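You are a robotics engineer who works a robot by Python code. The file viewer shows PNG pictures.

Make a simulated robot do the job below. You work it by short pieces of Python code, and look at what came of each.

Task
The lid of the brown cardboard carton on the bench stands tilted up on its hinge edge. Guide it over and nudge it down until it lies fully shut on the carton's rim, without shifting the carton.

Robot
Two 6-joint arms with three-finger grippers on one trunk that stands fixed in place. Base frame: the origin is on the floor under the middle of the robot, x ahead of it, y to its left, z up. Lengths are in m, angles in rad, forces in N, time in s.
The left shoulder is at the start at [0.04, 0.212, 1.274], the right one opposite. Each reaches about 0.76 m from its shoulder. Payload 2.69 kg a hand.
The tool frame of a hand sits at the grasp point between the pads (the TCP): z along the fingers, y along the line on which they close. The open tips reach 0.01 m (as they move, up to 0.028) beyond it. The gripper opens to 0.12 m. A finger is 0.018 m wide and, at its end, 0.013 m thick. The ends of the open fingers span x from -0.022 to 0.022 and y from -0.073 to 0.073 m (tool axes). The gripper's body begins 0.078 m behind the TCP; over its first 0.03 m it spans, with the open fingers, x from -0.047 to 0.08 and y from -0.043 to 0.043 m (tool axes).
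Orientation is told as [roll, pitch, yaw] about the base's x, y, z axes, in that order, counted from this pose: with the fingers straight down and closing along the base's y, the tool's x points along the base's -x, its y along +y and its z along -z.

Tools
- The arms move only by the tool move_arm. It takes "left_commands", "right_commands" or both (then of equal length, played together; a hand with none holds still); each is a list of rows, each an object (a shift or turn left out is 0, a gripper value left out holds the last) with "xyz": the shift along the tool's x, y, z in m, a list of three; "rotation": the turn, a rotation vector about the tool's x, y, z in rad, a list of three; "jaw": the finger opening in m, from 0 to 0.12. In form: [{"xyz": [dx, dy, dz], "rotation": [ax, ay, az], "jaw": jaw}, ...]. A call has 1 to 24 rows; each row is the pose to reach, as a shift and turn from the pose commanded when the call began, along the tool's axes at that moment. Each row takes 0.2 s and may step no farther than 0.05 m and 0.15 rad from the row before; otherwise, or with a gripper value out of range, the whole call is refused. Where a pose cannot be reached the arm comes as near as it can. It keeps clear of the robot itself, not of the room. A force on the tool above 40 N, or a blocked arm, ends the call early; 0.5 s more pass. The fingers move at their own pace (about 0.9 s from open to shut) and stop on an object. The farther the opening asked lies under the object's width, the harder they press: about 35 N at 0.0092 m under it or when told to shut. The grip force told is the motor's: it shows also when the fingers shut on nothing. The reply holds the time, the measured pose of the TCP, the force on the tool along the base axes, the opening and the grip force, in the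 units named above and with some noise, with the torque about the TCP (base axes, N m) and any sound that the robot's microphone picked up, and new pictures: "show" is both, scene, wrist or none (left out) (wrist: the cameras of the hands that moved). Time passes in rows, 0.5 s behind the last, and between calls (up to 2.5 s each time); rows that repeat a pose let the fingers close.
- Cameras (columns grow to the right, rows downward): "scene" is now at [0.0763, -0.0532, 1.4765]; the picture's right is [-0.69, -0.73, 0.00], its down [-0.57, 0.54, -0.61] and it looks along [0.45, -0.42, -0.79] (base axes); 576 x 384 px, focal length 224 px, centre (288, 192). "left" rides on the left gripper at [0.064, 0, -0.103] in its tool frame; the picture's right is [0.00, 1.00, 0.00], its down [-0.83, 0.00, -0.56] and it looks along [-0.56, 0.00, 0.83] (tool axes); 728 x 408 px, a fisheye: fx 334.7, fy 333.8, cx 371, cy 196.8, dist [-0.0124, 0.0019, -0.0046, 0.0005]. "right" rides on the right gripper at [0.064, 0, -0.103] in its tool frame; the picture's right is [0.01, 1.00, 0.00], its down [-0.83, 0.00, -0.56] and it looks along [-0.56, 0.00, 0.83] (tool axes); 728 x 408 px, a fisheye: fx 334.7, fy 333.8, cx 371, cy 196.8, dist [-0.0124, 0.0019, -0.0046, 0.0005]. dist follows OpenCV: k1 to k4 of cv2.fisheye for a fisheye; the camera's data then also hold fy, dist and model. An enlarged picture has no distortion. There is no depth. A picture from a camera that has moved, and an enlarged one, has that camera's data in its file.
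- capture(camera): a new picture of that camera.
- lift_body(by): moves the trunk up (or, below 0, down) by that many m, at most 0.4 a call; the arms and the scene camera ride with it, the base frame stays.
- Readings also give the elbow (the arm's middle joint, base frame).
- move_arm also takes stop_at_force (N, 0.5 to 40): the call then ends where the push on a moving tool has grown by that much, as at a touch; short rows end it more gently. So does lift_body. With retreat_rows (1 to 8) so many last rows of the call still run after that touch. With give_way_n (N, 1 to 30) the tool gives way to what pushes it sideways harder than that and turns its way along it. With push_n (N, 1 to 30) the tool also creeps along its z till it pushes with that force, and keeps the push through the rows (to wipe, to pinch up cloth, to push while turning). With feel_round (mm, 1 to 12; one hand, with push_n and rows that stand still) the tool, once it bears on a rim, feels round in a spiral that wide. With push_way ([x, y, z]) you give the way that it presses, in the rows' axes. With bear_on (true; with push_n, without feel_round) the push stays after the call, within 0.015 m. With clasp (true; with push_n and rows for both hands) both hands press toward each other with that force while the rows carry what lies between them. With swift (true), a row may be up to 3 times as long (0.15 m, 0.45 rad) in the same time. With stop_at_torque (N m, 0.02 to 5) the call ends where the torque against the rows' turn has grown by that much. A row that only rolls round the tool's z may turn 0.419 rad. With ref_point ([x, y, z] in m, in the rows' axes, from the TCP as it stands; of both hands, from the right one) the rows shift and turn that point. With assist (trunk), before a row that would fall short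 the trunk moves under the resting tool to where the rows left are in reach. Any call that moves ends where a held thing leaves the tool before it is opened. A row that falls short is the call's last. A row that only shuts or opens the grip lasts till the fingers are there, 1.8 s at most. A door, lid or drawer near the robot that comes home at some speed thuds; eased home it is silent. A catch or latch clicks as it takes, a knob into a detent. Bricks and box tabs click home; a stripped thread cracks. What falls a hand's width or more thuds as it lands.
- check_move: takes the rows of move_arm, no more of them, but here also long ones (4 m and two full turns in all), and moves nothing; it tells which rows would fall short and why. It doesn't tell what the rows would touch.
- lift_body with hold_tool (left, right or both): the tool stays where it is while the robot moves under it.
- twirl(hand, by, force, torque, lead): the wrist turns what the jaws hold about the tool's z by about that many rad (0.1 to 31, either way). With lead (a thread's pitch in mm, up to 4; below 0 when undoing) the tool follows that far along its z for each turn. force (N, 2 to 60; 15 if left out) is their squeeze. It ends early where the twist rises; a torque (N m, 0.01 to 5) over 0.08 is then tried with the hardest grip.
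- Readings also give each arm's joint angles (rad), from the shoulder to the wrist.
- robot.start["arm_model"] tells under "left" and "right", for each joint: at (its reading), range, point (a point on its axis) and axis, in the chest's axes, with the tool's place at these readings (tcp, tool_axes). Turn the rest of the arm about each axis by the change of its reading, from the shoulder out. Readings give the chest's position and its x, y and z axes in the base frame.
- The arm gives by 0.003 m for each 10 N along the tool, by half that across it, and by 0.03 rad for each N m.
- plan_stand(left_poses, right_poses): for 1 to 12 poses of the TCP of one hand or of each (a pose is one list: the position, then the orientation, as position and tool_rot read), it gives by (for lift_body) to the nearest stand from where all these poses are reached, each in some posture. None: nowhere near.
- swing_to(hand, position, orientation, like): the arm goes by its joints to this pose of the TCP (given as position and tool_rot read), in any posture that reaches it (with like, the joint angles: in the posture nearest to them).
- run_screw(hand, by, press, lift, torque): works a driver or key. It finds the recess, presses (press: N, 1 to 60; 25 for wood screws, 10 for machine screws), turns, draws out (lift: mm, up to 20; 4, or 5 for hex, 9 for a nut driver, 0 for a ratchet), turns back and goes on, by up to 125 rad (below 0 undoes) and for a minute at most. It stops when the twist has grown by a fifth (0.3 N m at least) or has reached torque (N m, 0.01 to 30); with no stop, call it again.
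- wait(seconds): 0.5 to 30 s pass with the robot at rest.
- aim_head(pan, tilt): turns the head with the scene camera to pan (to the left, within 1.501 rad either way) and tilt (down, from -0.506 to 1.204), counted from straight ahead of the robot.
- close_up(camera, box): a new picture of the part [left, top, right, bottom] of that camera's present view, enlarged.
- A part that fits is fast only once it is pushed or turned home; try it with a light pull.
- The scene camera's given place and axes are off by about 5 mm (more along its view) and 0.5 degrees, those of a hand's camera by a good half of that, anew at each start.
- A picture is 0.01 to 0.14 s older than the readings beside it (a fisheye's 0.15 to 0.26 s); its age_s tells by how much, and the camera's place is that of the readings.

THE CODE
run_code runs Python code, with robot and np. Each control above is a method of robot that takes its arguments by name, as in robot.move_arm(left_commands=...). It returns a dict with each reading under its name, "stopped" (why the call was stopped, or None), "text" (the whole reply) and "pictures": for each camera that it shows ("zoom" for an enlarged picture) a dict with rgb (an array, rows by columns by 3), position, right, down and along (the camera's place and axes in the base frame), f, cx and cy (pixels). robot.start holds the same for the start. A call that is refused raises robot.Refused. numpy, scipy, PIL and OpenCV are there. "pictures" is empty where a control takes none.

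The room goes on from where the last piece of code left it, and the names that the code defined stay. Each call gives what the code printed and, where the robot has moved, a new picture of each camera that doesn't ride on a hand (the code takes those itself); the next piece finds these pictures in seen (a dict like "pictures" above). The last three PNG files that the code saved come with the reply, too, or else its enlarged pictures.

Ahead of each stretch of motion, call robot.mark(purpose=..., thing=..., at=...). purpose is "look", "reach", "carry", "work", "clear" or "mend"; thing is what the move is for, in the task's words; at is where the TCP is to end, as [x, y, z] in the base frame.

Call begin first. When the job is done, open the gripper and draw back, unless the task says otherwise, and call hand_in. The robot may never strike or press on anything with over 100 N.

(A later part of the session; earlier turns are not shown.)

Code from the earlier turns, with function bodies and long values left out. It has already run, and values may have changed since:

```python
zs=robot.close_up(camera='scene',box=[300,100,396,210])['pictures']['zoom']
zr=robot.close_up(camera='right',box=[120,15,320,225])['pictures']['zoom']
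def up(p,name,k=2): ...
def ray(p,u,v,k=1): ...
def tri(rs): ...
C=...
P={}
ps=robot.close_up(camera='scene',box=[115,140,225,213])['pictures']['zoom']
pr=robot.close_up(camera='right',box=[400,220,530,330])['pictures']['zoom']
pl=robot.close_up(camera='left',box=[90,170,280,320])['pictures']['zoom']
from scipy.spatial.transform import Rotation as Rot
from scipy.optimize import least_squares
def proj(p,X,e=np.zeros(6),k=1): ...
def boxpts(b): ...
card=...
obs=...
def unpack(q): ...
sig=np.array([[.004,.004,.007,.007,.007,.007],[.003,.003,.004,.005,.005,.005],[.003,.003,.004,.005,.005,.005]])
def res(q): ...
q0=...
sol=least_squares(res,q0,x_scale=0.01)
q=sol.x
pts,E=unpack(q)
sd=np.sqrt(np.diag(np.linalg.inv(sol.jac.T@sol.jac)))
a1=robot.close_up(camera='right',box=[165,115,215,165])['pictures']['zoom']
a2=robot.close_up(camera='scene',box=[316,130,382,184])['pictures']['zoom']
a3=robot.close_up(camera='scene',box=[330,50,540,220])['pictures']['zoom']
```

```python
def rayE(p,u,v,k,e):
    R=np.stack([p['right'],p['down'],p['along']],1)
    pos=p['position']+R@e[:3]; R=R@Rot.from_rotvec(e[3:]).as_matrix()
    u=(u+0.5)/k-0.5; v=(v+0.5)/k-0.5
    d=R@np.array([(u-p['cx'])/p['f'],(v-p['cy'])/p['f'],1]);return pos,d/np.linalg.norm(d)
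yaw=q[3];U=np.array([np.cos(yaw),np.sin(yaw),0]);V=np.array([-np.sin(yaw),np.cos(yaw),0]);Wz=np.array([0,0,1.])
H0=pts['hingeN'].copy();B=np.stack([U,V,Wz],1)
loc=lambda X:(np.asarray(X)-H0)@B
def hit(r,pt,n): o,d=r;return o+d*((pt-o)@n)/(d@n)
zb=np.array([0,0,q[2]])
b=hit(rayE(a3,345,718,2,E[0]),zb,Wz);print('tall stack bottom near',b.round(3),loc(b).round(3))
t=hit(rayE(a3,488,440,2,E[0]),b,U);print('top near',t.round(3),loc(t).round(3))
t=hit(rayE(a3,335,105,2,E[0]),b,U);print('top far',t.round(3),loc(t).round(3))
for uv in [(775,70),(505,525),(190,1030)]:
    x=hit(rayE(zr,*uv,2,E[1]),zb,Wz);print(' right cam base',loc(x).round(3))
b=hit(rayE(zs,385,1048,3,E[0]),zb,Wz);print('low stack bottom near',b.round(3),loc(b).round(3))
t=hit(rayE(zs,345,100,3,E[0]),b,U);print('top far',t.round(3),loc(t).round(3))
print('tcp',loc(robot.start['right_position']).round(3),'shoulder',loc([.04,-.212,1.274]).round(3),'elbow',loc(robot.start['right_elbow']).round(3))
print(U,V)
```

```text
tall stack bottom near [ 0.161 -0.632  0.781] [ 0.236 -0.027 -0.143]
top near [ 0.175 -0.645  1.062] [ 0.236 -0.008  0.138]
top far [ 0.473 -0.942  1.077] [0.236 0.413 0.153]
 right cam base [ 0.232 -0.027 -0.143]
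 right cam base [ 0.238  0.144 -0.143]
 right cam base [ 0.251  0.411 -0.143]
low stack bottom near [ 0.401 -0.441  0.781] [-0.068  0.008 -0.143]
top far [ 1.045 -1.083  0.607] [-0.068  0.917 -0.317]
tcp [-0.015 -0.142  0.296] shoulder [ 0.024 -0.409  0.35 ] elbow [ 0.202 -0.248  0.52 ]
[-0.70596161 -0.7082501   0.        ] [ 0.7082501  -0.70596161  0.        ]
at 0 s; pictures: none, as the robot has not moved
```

```python
R0=np.diag([-1.,1,-1])
def Rof(rpy): return Rot.from_euler('xyz',rpy).as_matrix()@R0
def Rtool(tu,tv):
    z=U*np.tan(tu)+V*np.tan(tv)-Wz;z/=np.linalg.norm(z)
    y=np.cross(z,-V);y/=np.linalg.norm(y);x=np.cross(y,z)
    return np.stack([x,y,z],1)
am=robot.start['arm_model']['right'];chest=np.array(robot.start['chest position'])
def fk(j):
    R=np.eye(3);t=np.zeros(3);ps_=[]
    for i in range(7):
        a=np.array(am['axis'][i]);p=np.array(am['point'][i]);ps_.append(R@p+t+chest)
        Ri=Rot.from_rotvec(a*(j[i]-am['at'][i])).as_matrix()
        t=R@(p-Ri@p)+t;R=R@Ri
    return R@np.array(am['tcp'])+t+chest,R@np.array(am['tool_axes']).T,ps_
def ik(p,R,j0):
    def f(x):
        j=np.r_[x[:2],0,x[2:]];a,b,_=fk(j)
        return np.r_[a-p,0.3*Rot.from_matrix(b@R.T).as_rotvec()]
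    s_=least_squares(f,np.delete(j0,2));return np.r_[s_.x[:2],0,s_.x[2:]],s_.cost
def rows(poses,p0,Rc,jaw=None):
    out=[]
    for p,R in poses:
        d={'xyz':(Rc.T@(p-p0)).tolist(),'rotation':Rot.from_matrix(Rc.T@R).as_rotvec().tolist()}
        if jaw is not None:d['jaw']=jaw
        out.append(d)
    return out
tip=np.array([0,-0.010,0.026])
vc=0.082
def arc(th,r,R): return H0+V*vc+r*(U*np.cos(th)+Wz*np.sin(th))-R@tip
Rw=Rtool(np.radians(20),np.radians(10))
pc=np.array(robot.start['right_position']);Rc=Rof(robot.start['right_tool_rot'])
ppre=arc(np.radians(78),0.142,Rw)
print(ppre,loc(ppre),B.T@Rw)
n=12;app=[]
c1=H0+B@np.array([-0.02,0.04,0.25])
rv=Rot.from_matrix(Rc.T@Rw).as_rotvec()
for i in range(1,n+1):
    t=i/n;s_=t*t*(3-2*t)
    app.append(((1-s_)**2*pc+2*s_*(1-s_)*c1+s_**2*ppre,Rc@Rot.from_rotvec(rv*s_).as_matrix()))
ar=[(arc(np.radians(a),0.137,Rw),Rw) for a in (68,55,40,25,10,0,-3)]
j=np.array(am['at'])
for p,R in app+ar:
    j,c=ik(p,R,j);_,_,pp=fk(j)
    print(loc(p).round(3),j.round(2),'%.0e'%c,'elb',loc(pp[3]).round(2),'wr',loc(pp[5]).round(2))
print(robot.check_move(right_commands=rows(app+ar,pc,Rc,0.0))['text'])
```

```text
[ 0.3941117  -0.54657258  1.08349417] [0.01135362 0.07774992 0.15958014] [[ 5.59081383e-02 -9.39692621e-01  3.37419707e-01]
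 [-9.86549223e-01  8.06587173e-17  1.63464461e-01]
 [-1.53606348e-01 -3.42020143e-01 -9.27053025e-01]]
[-0.015 -0.135  0.294] [ 0.19  2.2   0.    2.07  2.21 -1.46  0.42] 4e-28 elb [ 0.2  -0.25  0.52] wr [-0.02 -0.14  0.51]
[-0.016 -0.116  0.289] [ 0.13  2.21  0.    2.02  2.18 -1.44  0.42] 4e-22 elb [ 0.19 -0.24  0.53] wr [-0.02 -0.12  0.51]
[-0.016 -0.089  0.28 ] [ 0.03  2.23  0.    1.94  2.15 -1.4   0.42] 6e-20 elb [ 0.17 -0.23  0.53] wr [-0.03 -0.1   0.5 ]
[-0.015 -0.057  0.269] [-0.09  2.26  0.    1.84  2.12 -1.34  0.43] 3e-19 elb [ 0.15 -0.22  0.53] wr [-0.03 -0.07  0.49]
[-0.014 -0.025  0.255] [-0.22  2.29  0.    1.73  2.11 -1.28  0.46] 3e-19 elb [ 0.13 -0.2   0.53] wr [-0.04 -0.05  0.47]
[-0.011  0.004  0.239] [-0.35  2.33  0.    1.63  2.11 -1.23  0.49] 2e-19 elb [ 0.11 -0.19  0.53] wr [-0.05 -0.02  0.46]
[-0.007  0.029  0.221] [-0.48  2.35  0.    1.53  2.11 -1.18  0.54] 2e-19 elb [ 0.09 -0.18  0.52] wr [-0.05 -0.    0.44]
[-0.002  0.048  0.203] [-0.59  2.38  0.    1.44  2.11 -1.14  0.6 ] 8e-20 elb [ 0.07 -0.17  0.51] wr [-0.06  0.02  0.41]
[0.002 0.062 0.187] [-0.68  2.39  0.    1.38  2.12 -1.1   0.66] 1e-20 elb [ 0.05 -0.16  0.5 ] wr [-0.06  0.03  0.4 ]
[0.007 0.071 0.173] [-0.76  2.41  0.    1.33  2.12 -1.08  0.71] 4e-22 elb [ 0.04 -0.15  0.49] wr [-0.06  0.04  0.38]
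[0.01  0.076 0.163] [-0.8   2.41  0.    1.3   2.12 -1.07  0.75] 7e-25 elb [ 0.04 -0.15  0.48] wr [-0.06  0.04  0.37]
[0.011 0.078 0.16 ] [-0.82  2.42  0.    1.29  2.12 -1.06  0.76] 2e-16 elb [ 0.04 -0.14  0.48] wr [-0.06  0.04  0.36]
[0.033 0.078 0.148] [-0.8   2.34  0.    1.32  2.04 -1.05  0.78] 4e-21 elb [ 0.06 -0.14  0.47] wr [-0.04  0.04  0.35]
[0.06  0.078 0.133] [-0.78  2.25  0.    1.34  1.95 -1.04  0.78] 1e-19 elb [ 0.08 -0.14  0.46] wr [-0.01  0.04  0.34]
[0.087 0.078 0.109] [-0.8   2.17  0.    1.34  1.87 -1.    0.78] 2e-19 elb [ 0.1  -0.14  0.44] wr [0.01 0.04 0.31]
[0.106 0.078 0.079] [-0.88  2.12  0.    1.32  1.84 -0.93  0.78] 3e-17 elb [ 0.11 -0.14  0.43] wr [0.03 0.04 0.28]
[0.117 0.078 0.044] [-1.01  2.13  0.    1.27  1.89 -0.82  0.77] 9e-17 elb [ 0.1  -0.13  0.41] wr [0.04 0.04 0.25]
[0.119 0.078 0.021] [-1.13  2.16  0.    1.23  1.96 -0.73  0.75] 2e-20 elb [ 0.08 -0.12  0.39] wr [0.04 0.04 0.22]
[0.119 0.078 0.014] [-1.17  2.17  0.    1.21  1.99 -0.71  0.74] 6e-28 elb [ 0.08 -0.12  0.39] wr [0.04 0.04 0.22]
every row is in reach
at 0 s; pictures: scene
```

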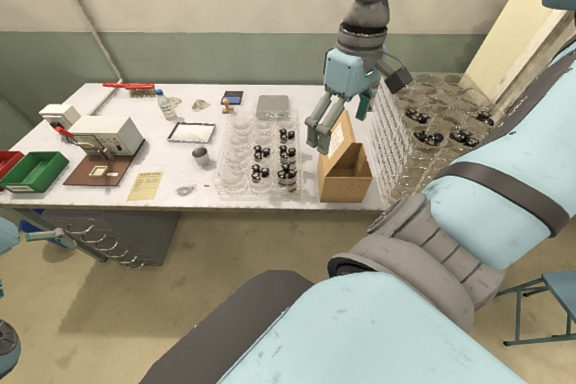

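```python
for tu in (0,6,10,15):
  for tv in (0,5,10):
    R=Rtool(np.radians(tu),np.radians(tv))
    jj,c=ik(arc(np.radians(-3),0.135,R),R,j);_,_,pp=fk(jj)
    print(tu,tv,jj.round(2),'%.0e'%c,'elb',loc(pp[3]).round(2),'wr',loc(pp[5]).round(2))
```

```text
0 0 [-1.31  2.09  0.    0.78  2.86 -0.94 -0.08] 1e-23 elb [ 0.1  -0.12  0.36] wr [0.12 0.08 0.24]
0 5 [-1.11  2.    0.    1.01  2.56 -0.76  0.09] 3e-29 elb [ 0.13 -0.13  0.38] wr [0.12 0.06 0.24]
0 10 [-0.93  1.89  0.    1.18  2.2  -0.67  0.34] 2e-18 elb [ 0.16 -0.15  0.38] wr [0.12 0.04 0.24]
6 0 [-1.31  2.14  0.    0.83  2.72 -0.9   0.06] 7e-28 elb [ 0.09 -0.12  0.36] wr [0.1  0.08 0.24]
6 5 [-1.14  2.06  0.    1.05  2.43 -0.75  0.25] 7e-20 elb [ 0.11 -0.13  0.38] wr [0.1  0.06 0.24]
6 10 [-0.99  1.98  0.    1.22  2.1  -0.66  0.49] 2e-23 elb [ 0.14 -0.14  0.39] wr [0.1  0.04 0.23]
10 0 [-1.32  2.18  0.    0.85  2.65 -0.9   0.15] 1e-29 elb [ 0.08 -0.12  0.36] wr [0.08 0.08 0.23]
10 5 [-1.16  2.11  0.    1.06  2.37 -0.75  0.34] 2e-23 elb [ 0.1  -0.13  0.38] wr [0.08 0.06 0.23]
10 10 [-1.04  2.03  0.    1.23  2.05 -0.67  0.58] 3e-28 elb [ 0.12 -0.13  0.39] wr [0.08 0.04 0.23]
15 0 [-1.34  2.23  0.    0.86  2.57 -0.9   0.25] 9e-17 elb [ 0.06 -0.12  0.36] wr [0.06 0.08 0.23]
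15 5 [-1.21  2.17  0.    1.06  2.31 -0.77  0.44] 1e-26 elb [ 0.08 -0.12  0.38] wr [0.06 0.06 0.23]
15 10 [-1.1   2.11  0.    1.23  2.01 -0.68  0.67] 4e-20 elb [ 0.1  -0.13  0.39] wr [0.06 0.04 0.22]
at 0 s; pictures: none, as the robot has not moved
```

```python
vc=0.088
Rw=Rtool(np.radians(20),np.radians(12))
ppre=arc(np.radians(77),0.142,Rw)
rv=Rot.from_matrix(Rc.T@Rw).as_rotvec();app=[]
for i in range(1,n+1):
    t=i/n;s_=t*t*(3-2*t)
    app.append(((1-s_)**2*pc+2*s_*(1-s_)*c1+s_**2*ppre,Rc@Rot.from_rotvec(rv*s_).as_matrix()))
robot.mark(purpose='reach',thing='lid of the brown cardboard carton',at=ppre.tolist())
r1=robot.move_arm(right_commands=rows(app,pc,Rc,0.0),show='wrist')
print(r1['text']);print(ppre,loc(r1['right_position']))
w1=robot.capture(camera='right')['pictures']['right'];up(w1,'w1.png',2)
b1=robot.close_up(camera='scene',box=[300,100,396,210])['pictures']['zoom'];up(b1,'b1.png',3)
```

```text
t: 2.9
left_position: [0.5521, 0.2126, 1.0225]
left_tool_rot: [0.0, 0.0, -0.001]
left_force: [-1.1, 0.4, -0.3]
left_wrist_torque: [0.01, 0.0, 0.01]
left_width: 0.1198
left_finger_force: 0.2
left_joint angles: [1.157, 0.0, 0.0, 0.791, 0.0, -1.948, 0.0]
left_elbow: [0.3205, 0.2085, 1.1806]
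right_position: [0.3954, -0.5494, 1.0834]
right_tool_rot: [-0.355, -0.185, -0.712]
right_force: [-0.1, 1.0, -0.9]
right_wrist_torque: [0.0, 0.0, 0.05]
right_width: 0.0003
right_finger_force: 25.6
right_joint angles: [-0.799, 2.4, 0.0, 1.326, 2.063, -1.033, 0.803]
right_elbow: [0.2159, -0.408, 1.4055]
right joints allow a turn about the tool's z of: [2.094, -3.665]
trunk travel left (down, up): [-0.401, 0.096]
chest position: [0.0003, -0.0004, 1.2731]
chest axes: [[1.0, 0.0, -0.0003], [0.0, 1.0, 0.0002], [0.0003, -0.0002, 1.0]]
head pan, tilt: [-0.757, 0.911]
[ 0.3960192  -0.55196452  1.08281314] [0.01244665 0.08065841 0.15948597]
at 3 s; pictures: scene, w1.png, b1.png
```

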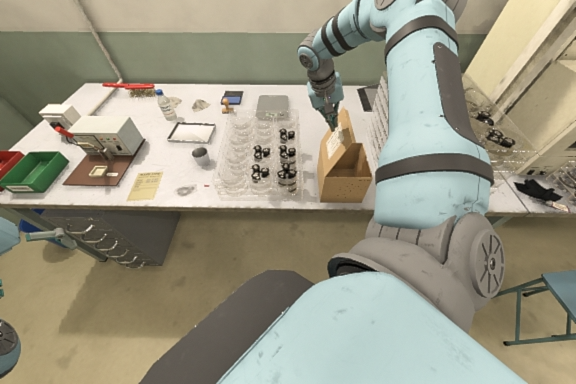

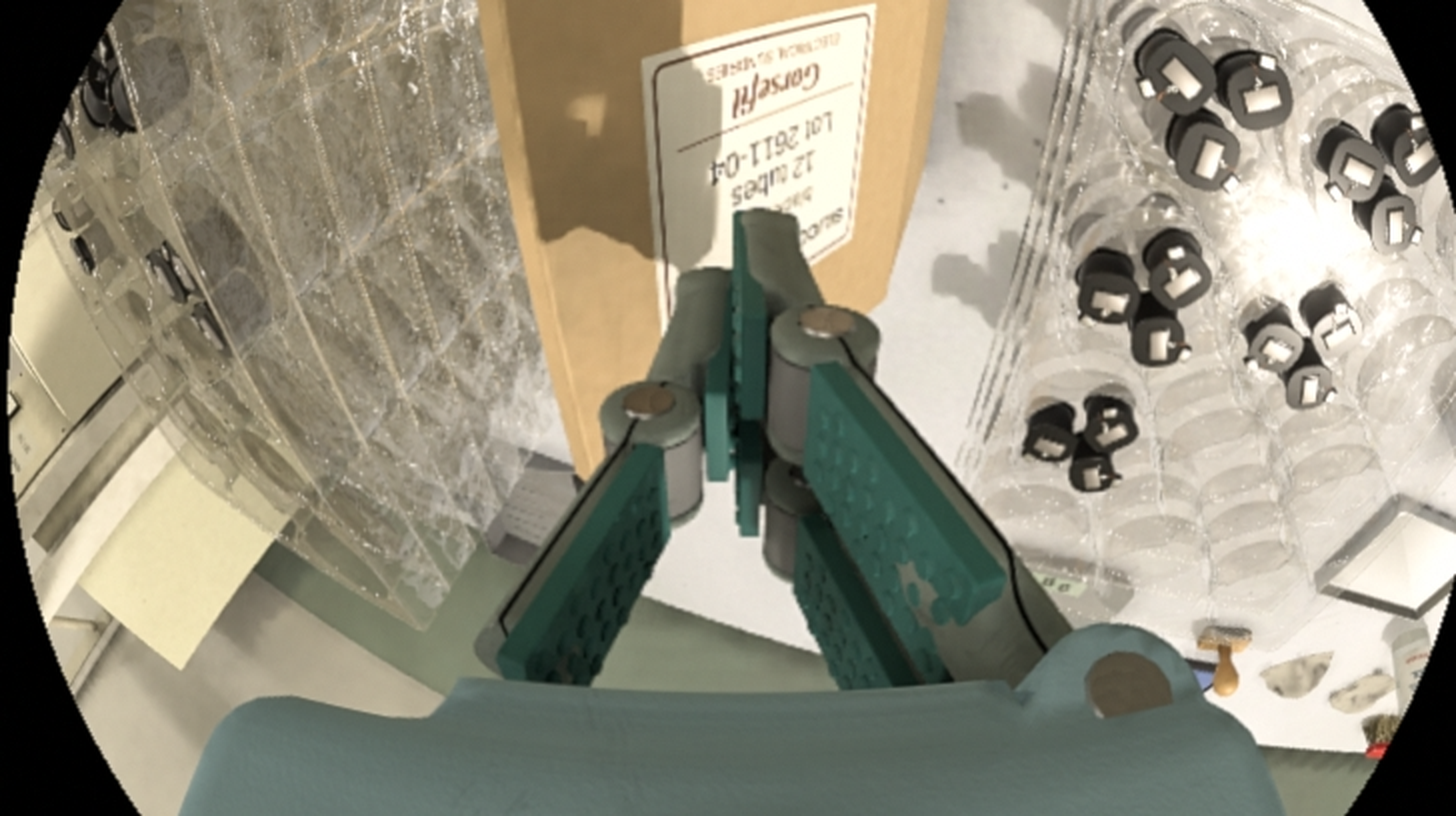

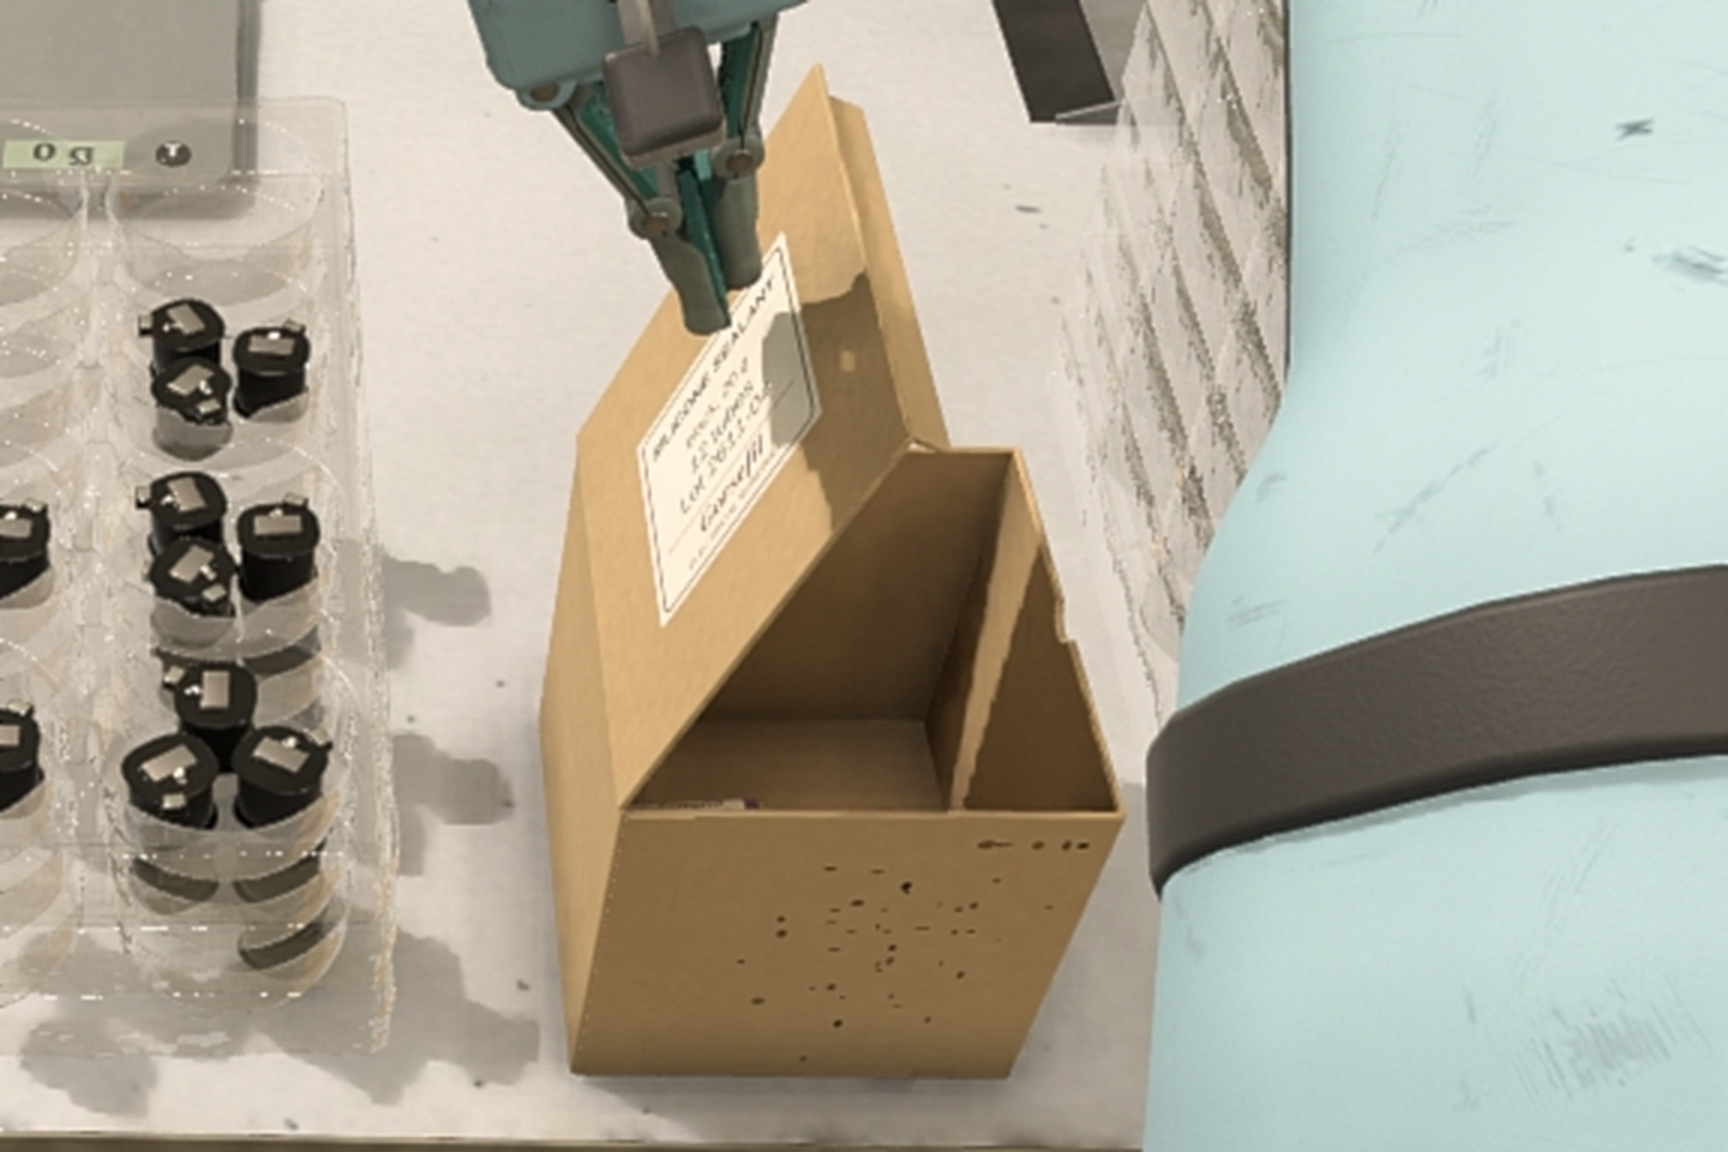

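```python
import cv2
def undist(p,uv,k):
    uv=(np.array(uv,float)+0.5)/k-0.5
    K=np.array([[p['f'],0,p['cx']],[0,p['fy'],p['cy']],[0,0,1]])
    xy=cv2.fisheye.undistortPoints(uv.reshape(1,1,2),K,np.array(p['dist'])).ravel()
    return (xy*p['f']+[p['cx'],p['cy']]+0.5)*k-0.5
p1=np.array(r1['right_position']);R1=Rof(r1['right_tool_rot'])
for uv,x in [((765,210),.022),((680,272),.009),((725,268),.009)]:
    X=hit(ray(w1,*undist(w1,uv,2),2),p1+R1[:,0]*x,R1[:,0]);print('tip in tool',(R1.T@(X-p1)).round(4))
obs=[o for o in obs if o[0]!='lidF']+[('lidF',b1,0,3,(818,65)),('hingeF',b1,0,3,(577,437)),
 ('label',w1,1,2,undist(w1,(876,3),2)),('l2',w1,1,2,undist(w1,(642,58),2)),('l3',w1,1,2,undist(w1,(853,238),2)),('hingeF',w1,1,2,undist(w1,(886,298),2)),
 ('l2',b1,0,3,(823,413)),('l3',b1,0,3,(638,445)),
 ('k1',b1,0,3,(654,225)),('k1',w1,1,2,undist(w1,(826,320),2)),('k2',b1,0,3,(739,161)),('k2',w1,1,2,undist(w1,(649,402),2))]
def unpack(q):
    pts=boxpts(q[:9]);E=q[9:27].reshape(3,6)
    for i,n in enumerate(card): pts[n]=np.array([q[27+2*i],q[28+2*i],q[2]])
    for i,n in enumerate(['flapN','label','l2','l3','k1','k2']): pts[n]=q[35+3*i:38+3*i]
    return pts,E
sol=least_squares(res,np.r_[q[:41],pts['label']+[-.02,-.02,.07],pts['label']+V*.09,p1+[0,0,.02],p1+[0,0,.02]],x_scale=0.01)
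q=sol.x;pts,E=unpack(q)
sd=np.sqrt(np.diag(np.linalg.inv(sol.jac.T@sol.jac)))
print(q[:9].round(4),sd[:9].round(4),np.degrees(q[[3,7]]));print(E.round(4));print(sol.fun.round(1))
yaw=q[3];U=np.array([np.cos(yaw),np.sin(yaw),0]);V=np.array([-np.sin(yaw),np.cos(yaw),0])
H0=pts['hingeN'].copy();B=np.stack([U,V,Wz],1)
for n_ in pts: print(n_,pts[n_].round(4),loc(pts[n_]).round(4))
print((R1.T@(pts['k1']-p1)).round(4),(R1.T@(pts['k2']-p1)).round(4))
```

```text
tip in tool [0.022  0.003  0.0287]
tip in tool [ 0.009  -0.0147  0.0263]
tip in tool [ 0.009  -0.0053  0.0284]
[ 0.3426 -0.4808  0.7796 -2.3526  0.1591  0.1785  0.1435  1.2016  0.1602] [0.0016 0.0017 0.0037 0.0036 0.0009 0.0011 0.0012 0.004  0.001 ] [-134.79181745   68.84416454]
[[ 0.003   0.0012 -0.0076 -0.0019  0.0039  0.0074]
 [ 0.0034  0.0011  0.0011 -0.0012 -0.0001 -0.0015]
 [-0.0005 -0.0008 -0.0011 -0.0005 -0.0018  0.0024]]
[-0.6  0.8 -1.1 -0.9  0.6  0.2  0.3  0.7  0.2 -1.7 -0.5  0.3  0.1 -0.1
  0.  -0.1 -0.7 -0.7  0.9  0.6  0.1 -0.4  0.3 -0.1 -0.4 -0.2 -0.1 -0.3
 -0.  -0.3 -0.1 -0.4 -0.6  0.7  0.   0.   0.3 -0.1 -0.3  0.3 -0.3  0.1
 -0.2  0.1 -0.  -0.2 -0.2 -0.2 -0.2 -0.2  0.1 -0.2  0.3 -0.1  0.1  0.1
  0.1  0.1  0.3  0.1  0.7  1.4  0.3  0.1 -0.4  0.1 -0.  -0.  -0.4 -0.2
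 -0.6  0.3 -0.  -0.   1.   0.1  0.5  0.2 -0.1  0.1 -0.1  0.   0.7  0.3
 -1.1 -0.3  0.6  1.1  1.1  0.4  0.3 -0.2 -0.  -0.3 -0.2 -0.3 -0.3 -0.1
 -0.4  0.5]
hingeN [ 0.3426 -0.4808  0.9231] [0. 0. 0.]
frontN [ 0.2305 -0.5938  0.9231] [0.1591 0.     0.    ]
frontF [ 0.3572 -0.7195  0.9231] [0.1591 0.1785 0.    ]
frontNb [ 0.2305 -0.5938  0.7796] [ 0.1591  0.     -0.1435]
hingeNb [ 0.3426 -0.4808  0.7796] [ 0.      0.     -0.1435]
hingeFb [ 0.4693 -0.6066  0.7796] [-0.      0.1785 -0.1435]
hingeF [ 0.4693 -0.6066  0.9231] [-0.      0.1785  0.    ]
lidN [ 0.3019 -0.5219  1.0726] [0.0578 0.     0.1494]
lidF [ 0.4286 -0.6476  1.0726] [0.0578 0.1785 0.1494]
TL [ 0.9765 -0.0411  0.7796] [-0.7587  0.14   -0.1435]
TR [ 0.9104 -0.1229  0.7796] [-0.6541  0.1508 -0.1435]
BR [ 0.7952 -0.0298  0.7796] [-0.6389  0.0034 -0.1435]
BL [0.8609 0.0517 0.7796] [-0.7431 -0.0074 -0.1435]
flapN [ 0.2973 -0.5366  1.0633] [0.0715 0.0071 0.1401]
label [ 0.3645 -0.5192  0.9626] [0.0118 0.0426 0.0394]
l2 [ 0.3408 -0.5429  1.0464] [0.0453 0.0424 0.1233]
l3 [ 0.4244 -0.5779  0.9647] [0.0113 0.1264 0.0415]
k1 [ 0.39   -0.5179  1.0965] [-0.0071  0.0597  0.1733]
k2 [ 0.3831 -0.5416  1.1087] [0.0146 0.0715 0.1856]
[ 0.0218  0.0131 -0.0234] [ 0.0095 -0.0116 -0.0251]
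at 3 s; pictures: none, as the robot has not moved
```

```python
tip=np.array([0,-0.012,0.027]);vc=0.093
def pose(a):
    R=Rtool(np.radians(np.interp(a,[10,77],[8,20])),np.radians(12))
    r=np.interp(a,[0,25,40,56,69,77],[.138,.137,.137,.140,.145,.143])
    return arc(np.radians(a),r,R),R
pc,Rc=ppre,Rw
print(loc(pc),loc(pose(77)[0]))
seg=[pose(a) for a in (74,71,68.5,66,63.5,61,58,55)]
robot.mark(purpose='work',thing='lid of the brown cardboard carton',at=seg[-1][0].tolist())
r2=robot.move_arm(right_commands=rows(seg,pc,Rc));pc,Rc=seg[-1]
def rep(r): print(r['stopped'],'pos',loc(r['right_position']).round(4),'cmd',loc(pc).round(4),'F',(np.array(r['right_force'])@B).round(1),r['right_joint angles'],[l for l in r['text'].split('\n') if 'sound' in l.lower() or 'heard' in l.lower()])
rep(r2)
b2=robot.close_up(camera='scene',box=[300,100,396,210])['pictures']['zoom'];up(b2,'b2.png',3)
```

```text
[0.01285874 0.08800067 0.15966998] [0.01183602 0.08771154 0.16011093]
None pos [0.0605 0.0873 0.1372] cmd [0.0613 0.0876 0.1366] F [0.1 0.1 1. ] [-0.707, 2.183, 0.0, 1.377, 1.89, -1.009, 0.784] []
at 5 s; pictures: scene, b2.png
```

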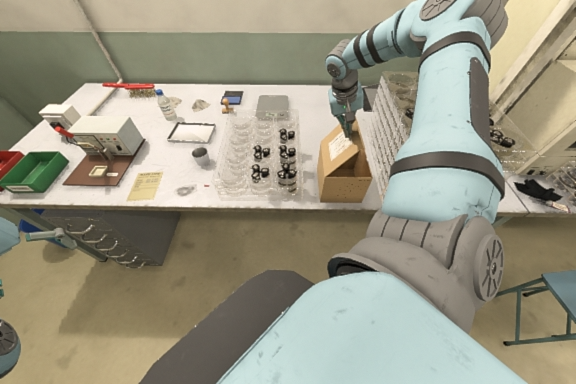

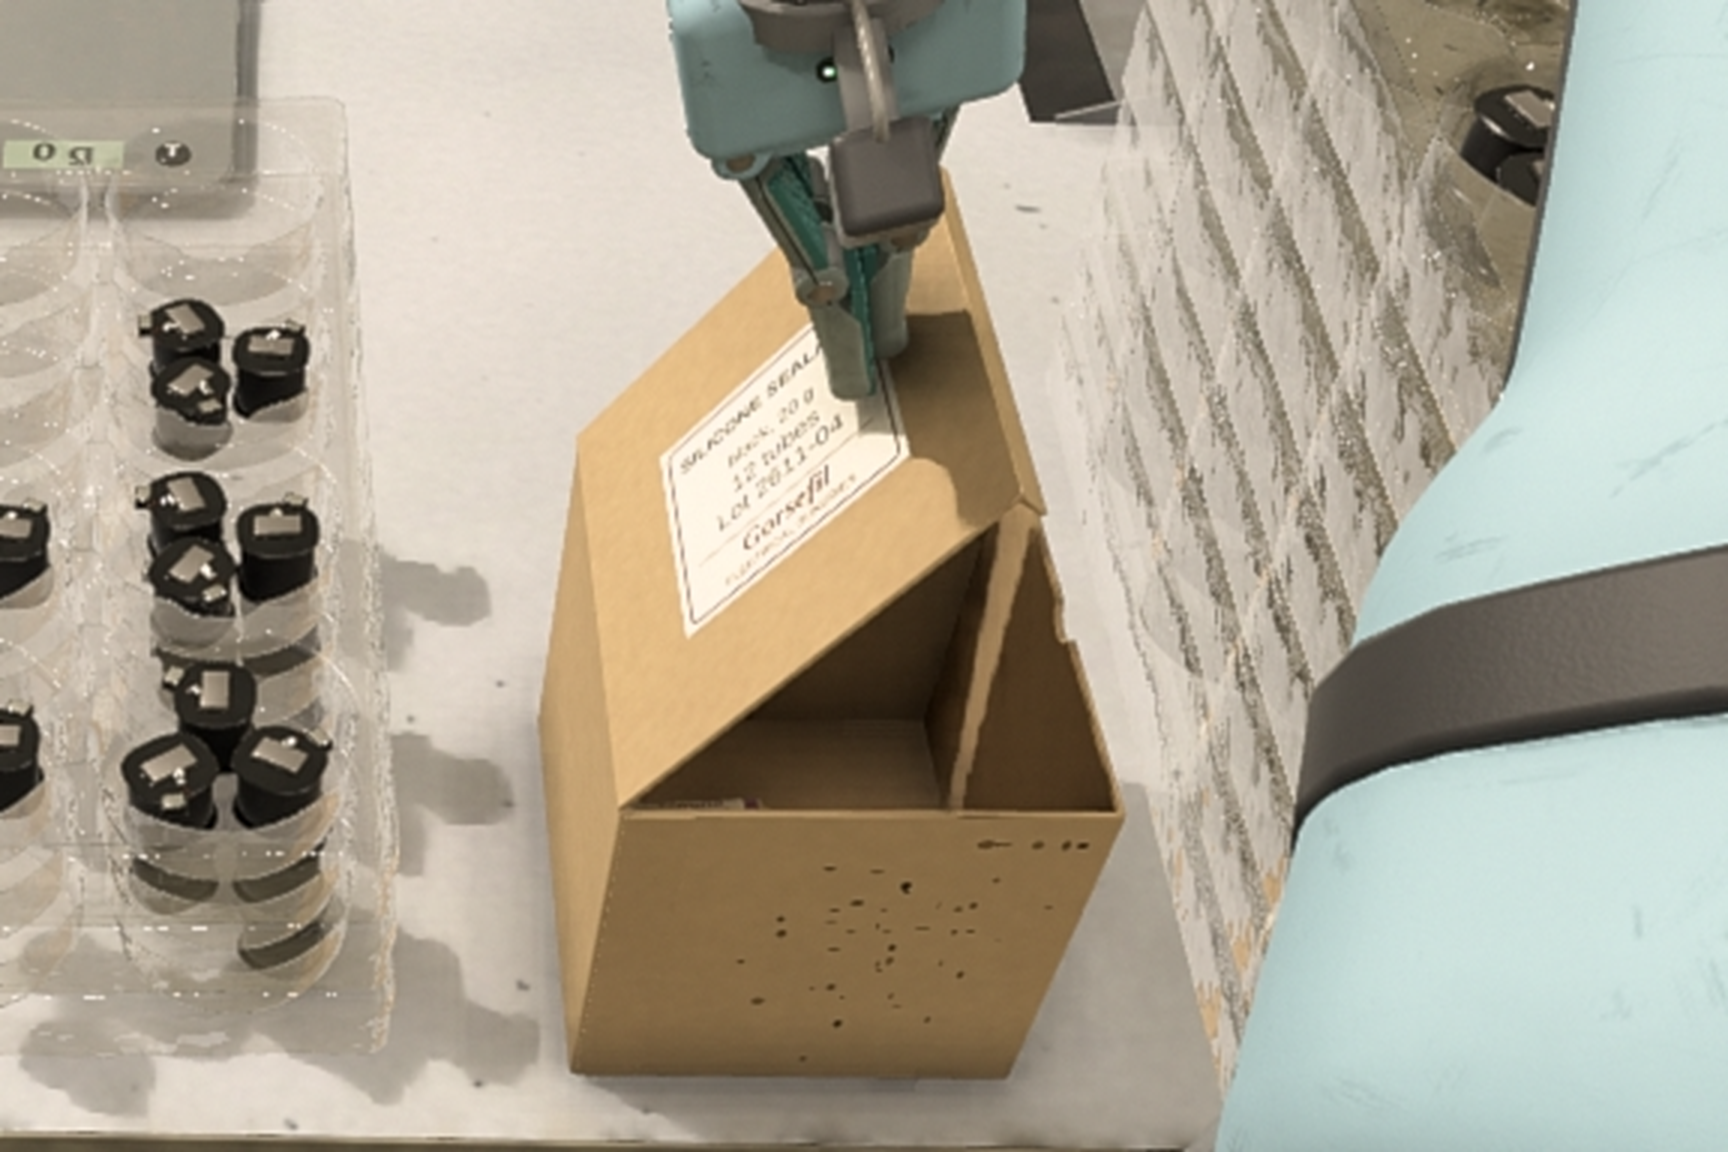

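```python
seg=[pose(a) for a in (52,48,43.5,39,34.5,30,25.5,21,17,14,12)]
robot.mark(purpose='work',thing='lid of the brown cardboard carton',at=seg[-1][0].tolist())
r3=robot.move_arm(right_commands=rows(seg,pc,Rc));pc,Rc=seg[-1]
rep(r3)
b3=robot.close_up(camera='scene',box=[300,100,396,210])['pictures']['zoom'];up(b3,'b3.png',3)
w3=robot.capture(camera='right')['pictures']['right'];up(w3,'w3.png',2)
```

```text
None pos [0.1172 0.0867 0.0543] cmd [0.1188 0.0874 0.053 ] F [-0.4  0.9  0.3] [-0.775, 1.915, 0.0, 1.309, 1.813, -0.806, 0.653] []
at 8 s; pictures: scene, b3.png, w3.png
```

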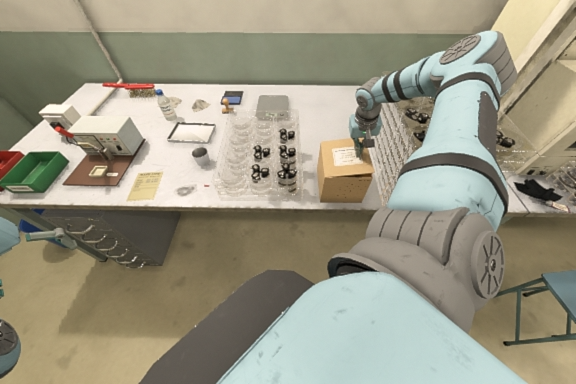

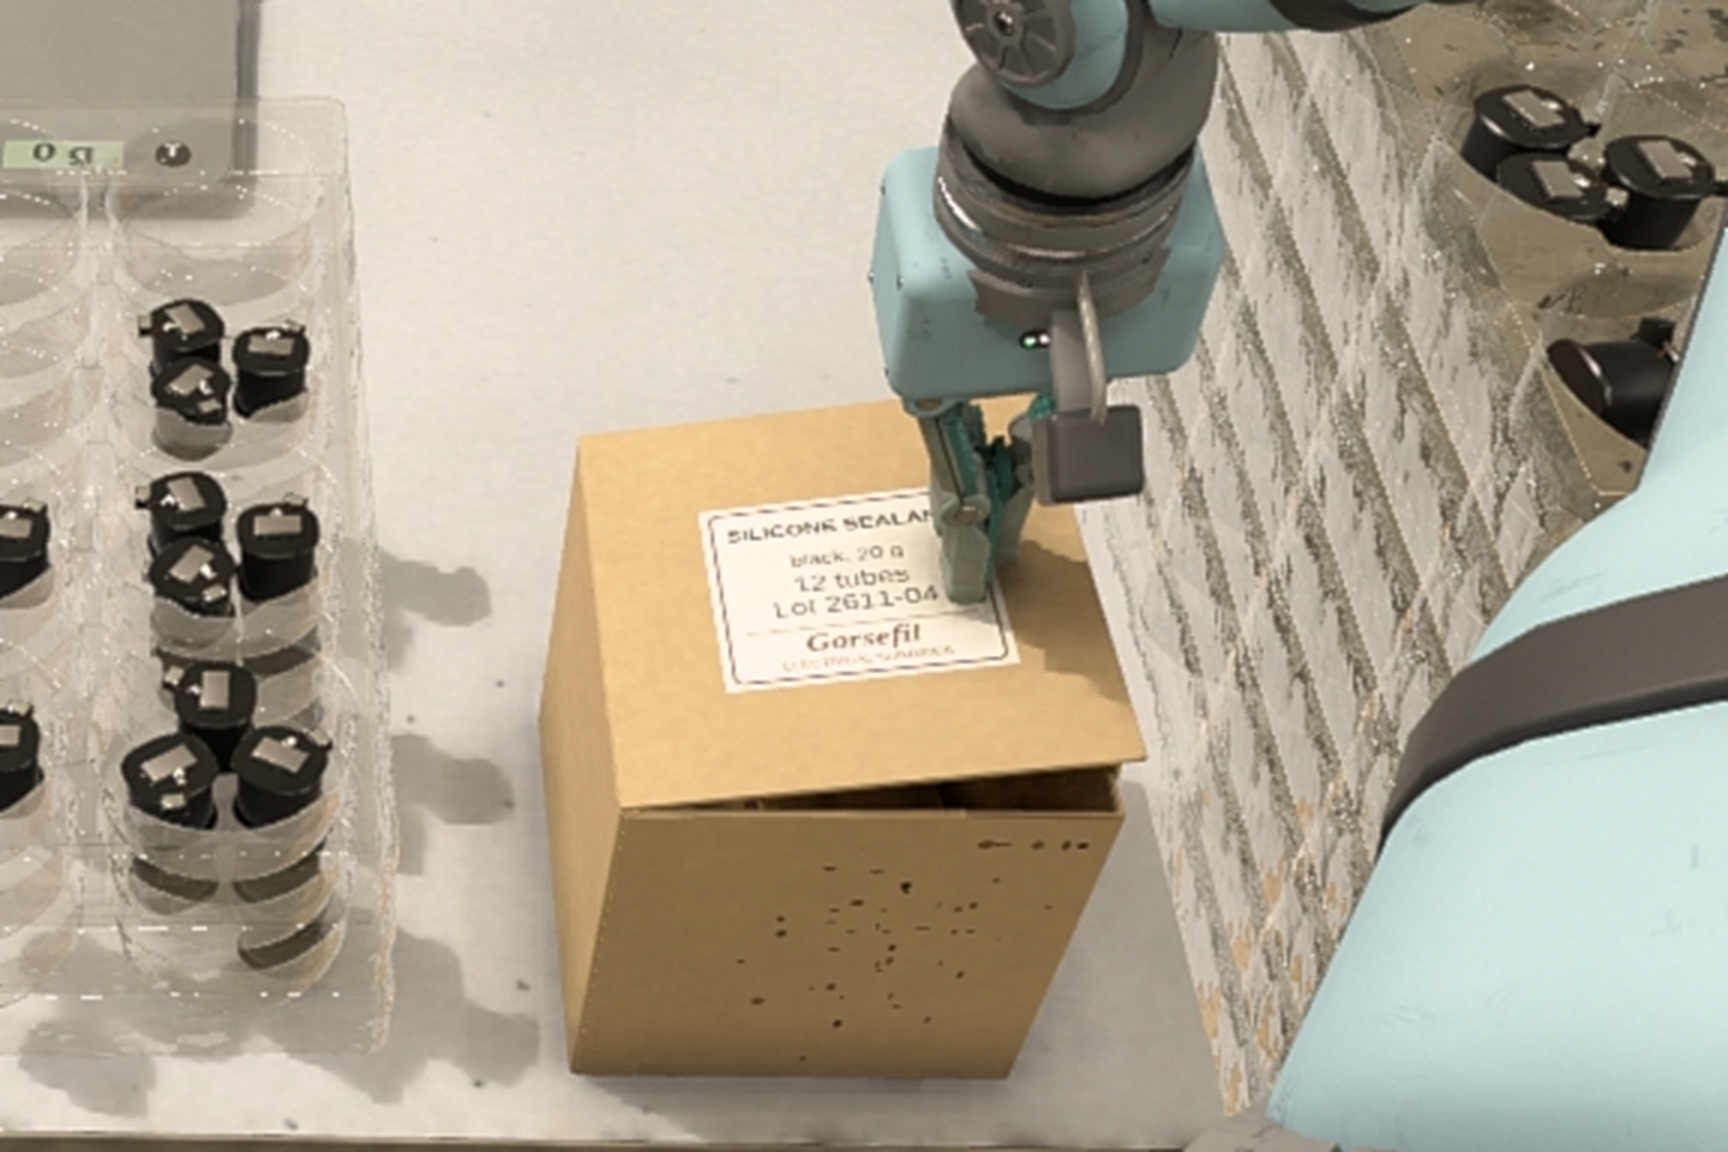

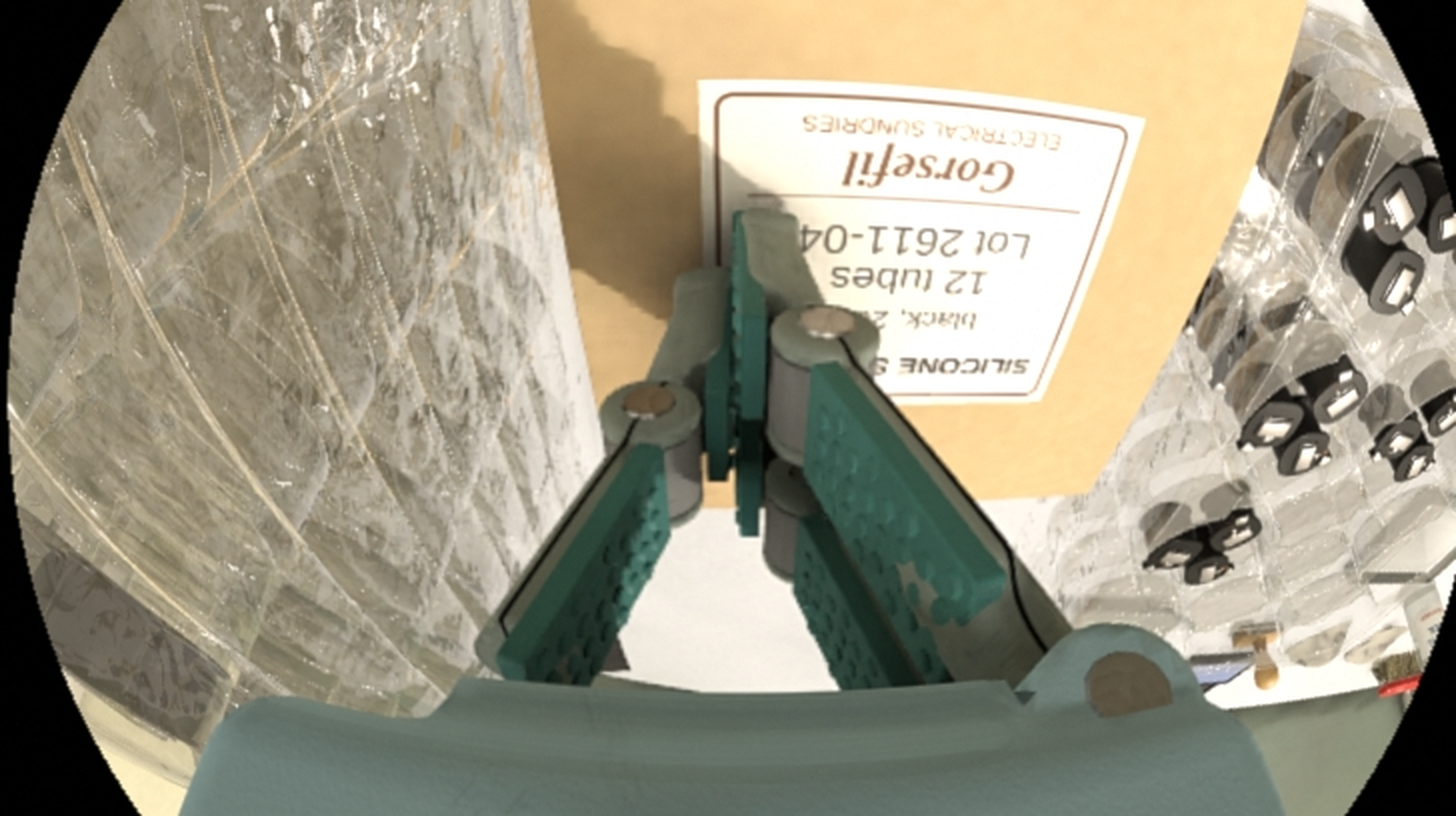

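```python
ds=[.003,.006,.009,.012,.0145,.0165,.018,.019,.020,.021,.022,.023,.024,.025]
seg=[(pc-Wz*d+U*np.interp(d,[0,.012,.02],[0,.0013,.0015]),Rc) for d in ds]
robot.mark(purpose='work',thing='lid of the brown cardboard carton',at=seg[9][0].tolist())
r4=robot.move_arm(right_commands=rows(seg,pc,Rc),stop_at_force=5)
print(r4['text']);rep(r4)
b4=robot.close_up(camera='scene',box=[300,100,396,210])['pictures']['zoom'];up(b4,'b4.png',3)
c4=robot.close_up(camera='scene',box=[316,158,382,196])['pictures']['zoom'];up(c4,'c4.png',2)
```

```text
t: 10.5
left_position: [0.552, 0.2131, 1.0225]
left_tool_rot: [0.0, 0.0, -0.001]
left_force: [0.2, 0.7, 0.7]
left_wrist_torque: [-0.02, -0.04, -0.05]
left_width: 0.1198
left_finger_force: 0.1
left_joint angles: [1.157, 0.0, 0.0, 0.791, 0.0, -1.948, 0.0]
left_elbow: [0.3205, 0.2085, 1.1806]
right_position: [0.3197, -0.6253, 0.9582]
right_tool_rot: [-0.147, -0.209, -0.748]
right_force: [0.6, 0.0, 2.7]
right_wrist_torque: [0.04, -0.02, 0.0]
right_width: 0.0003
right_finger_force: 25.9
right_joint angles: [-0.901, 1.958, 0.0, 1.278, 1.904, -0.707, 0.63]
right_elbow: [0.1459, -0.4828, 1.322]
right joints allow a turn about the tool's z of: [2.269, -3.491]
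trunk travel left (down, up): [-0.401, 0.096]
chest position: [0.001, 0.0016, 1.2742]
chest axes: [[1.0, 0.0, -0.0002], [0.0, 1.0, -0.0005], [0.0002, 0.0005, 1.0]]
head pan, tilt: [-0.757, 0.911]
heard: thud
stopped in row 12 (right hand): the force on the tool changed by as much as was asked; the commanded pose now lies on the row's line, as far along as the tool got
stopped in row 12 (right hand): the force on the tool changed by as much as was asked; the commanded pose now lies on the row's line, as far along as the tool got pos [0.1187 0.0855 0.0351] cmd [0.1188 0.0874 0.053 ] F [-0.4  0.4  2.7] [-0.901, 1.958, 0.0, 1.278, 1.904, -0.707, 0.63] ['heard: thud']
at 10 s; pictures: scene, b4.png, c4.png
```

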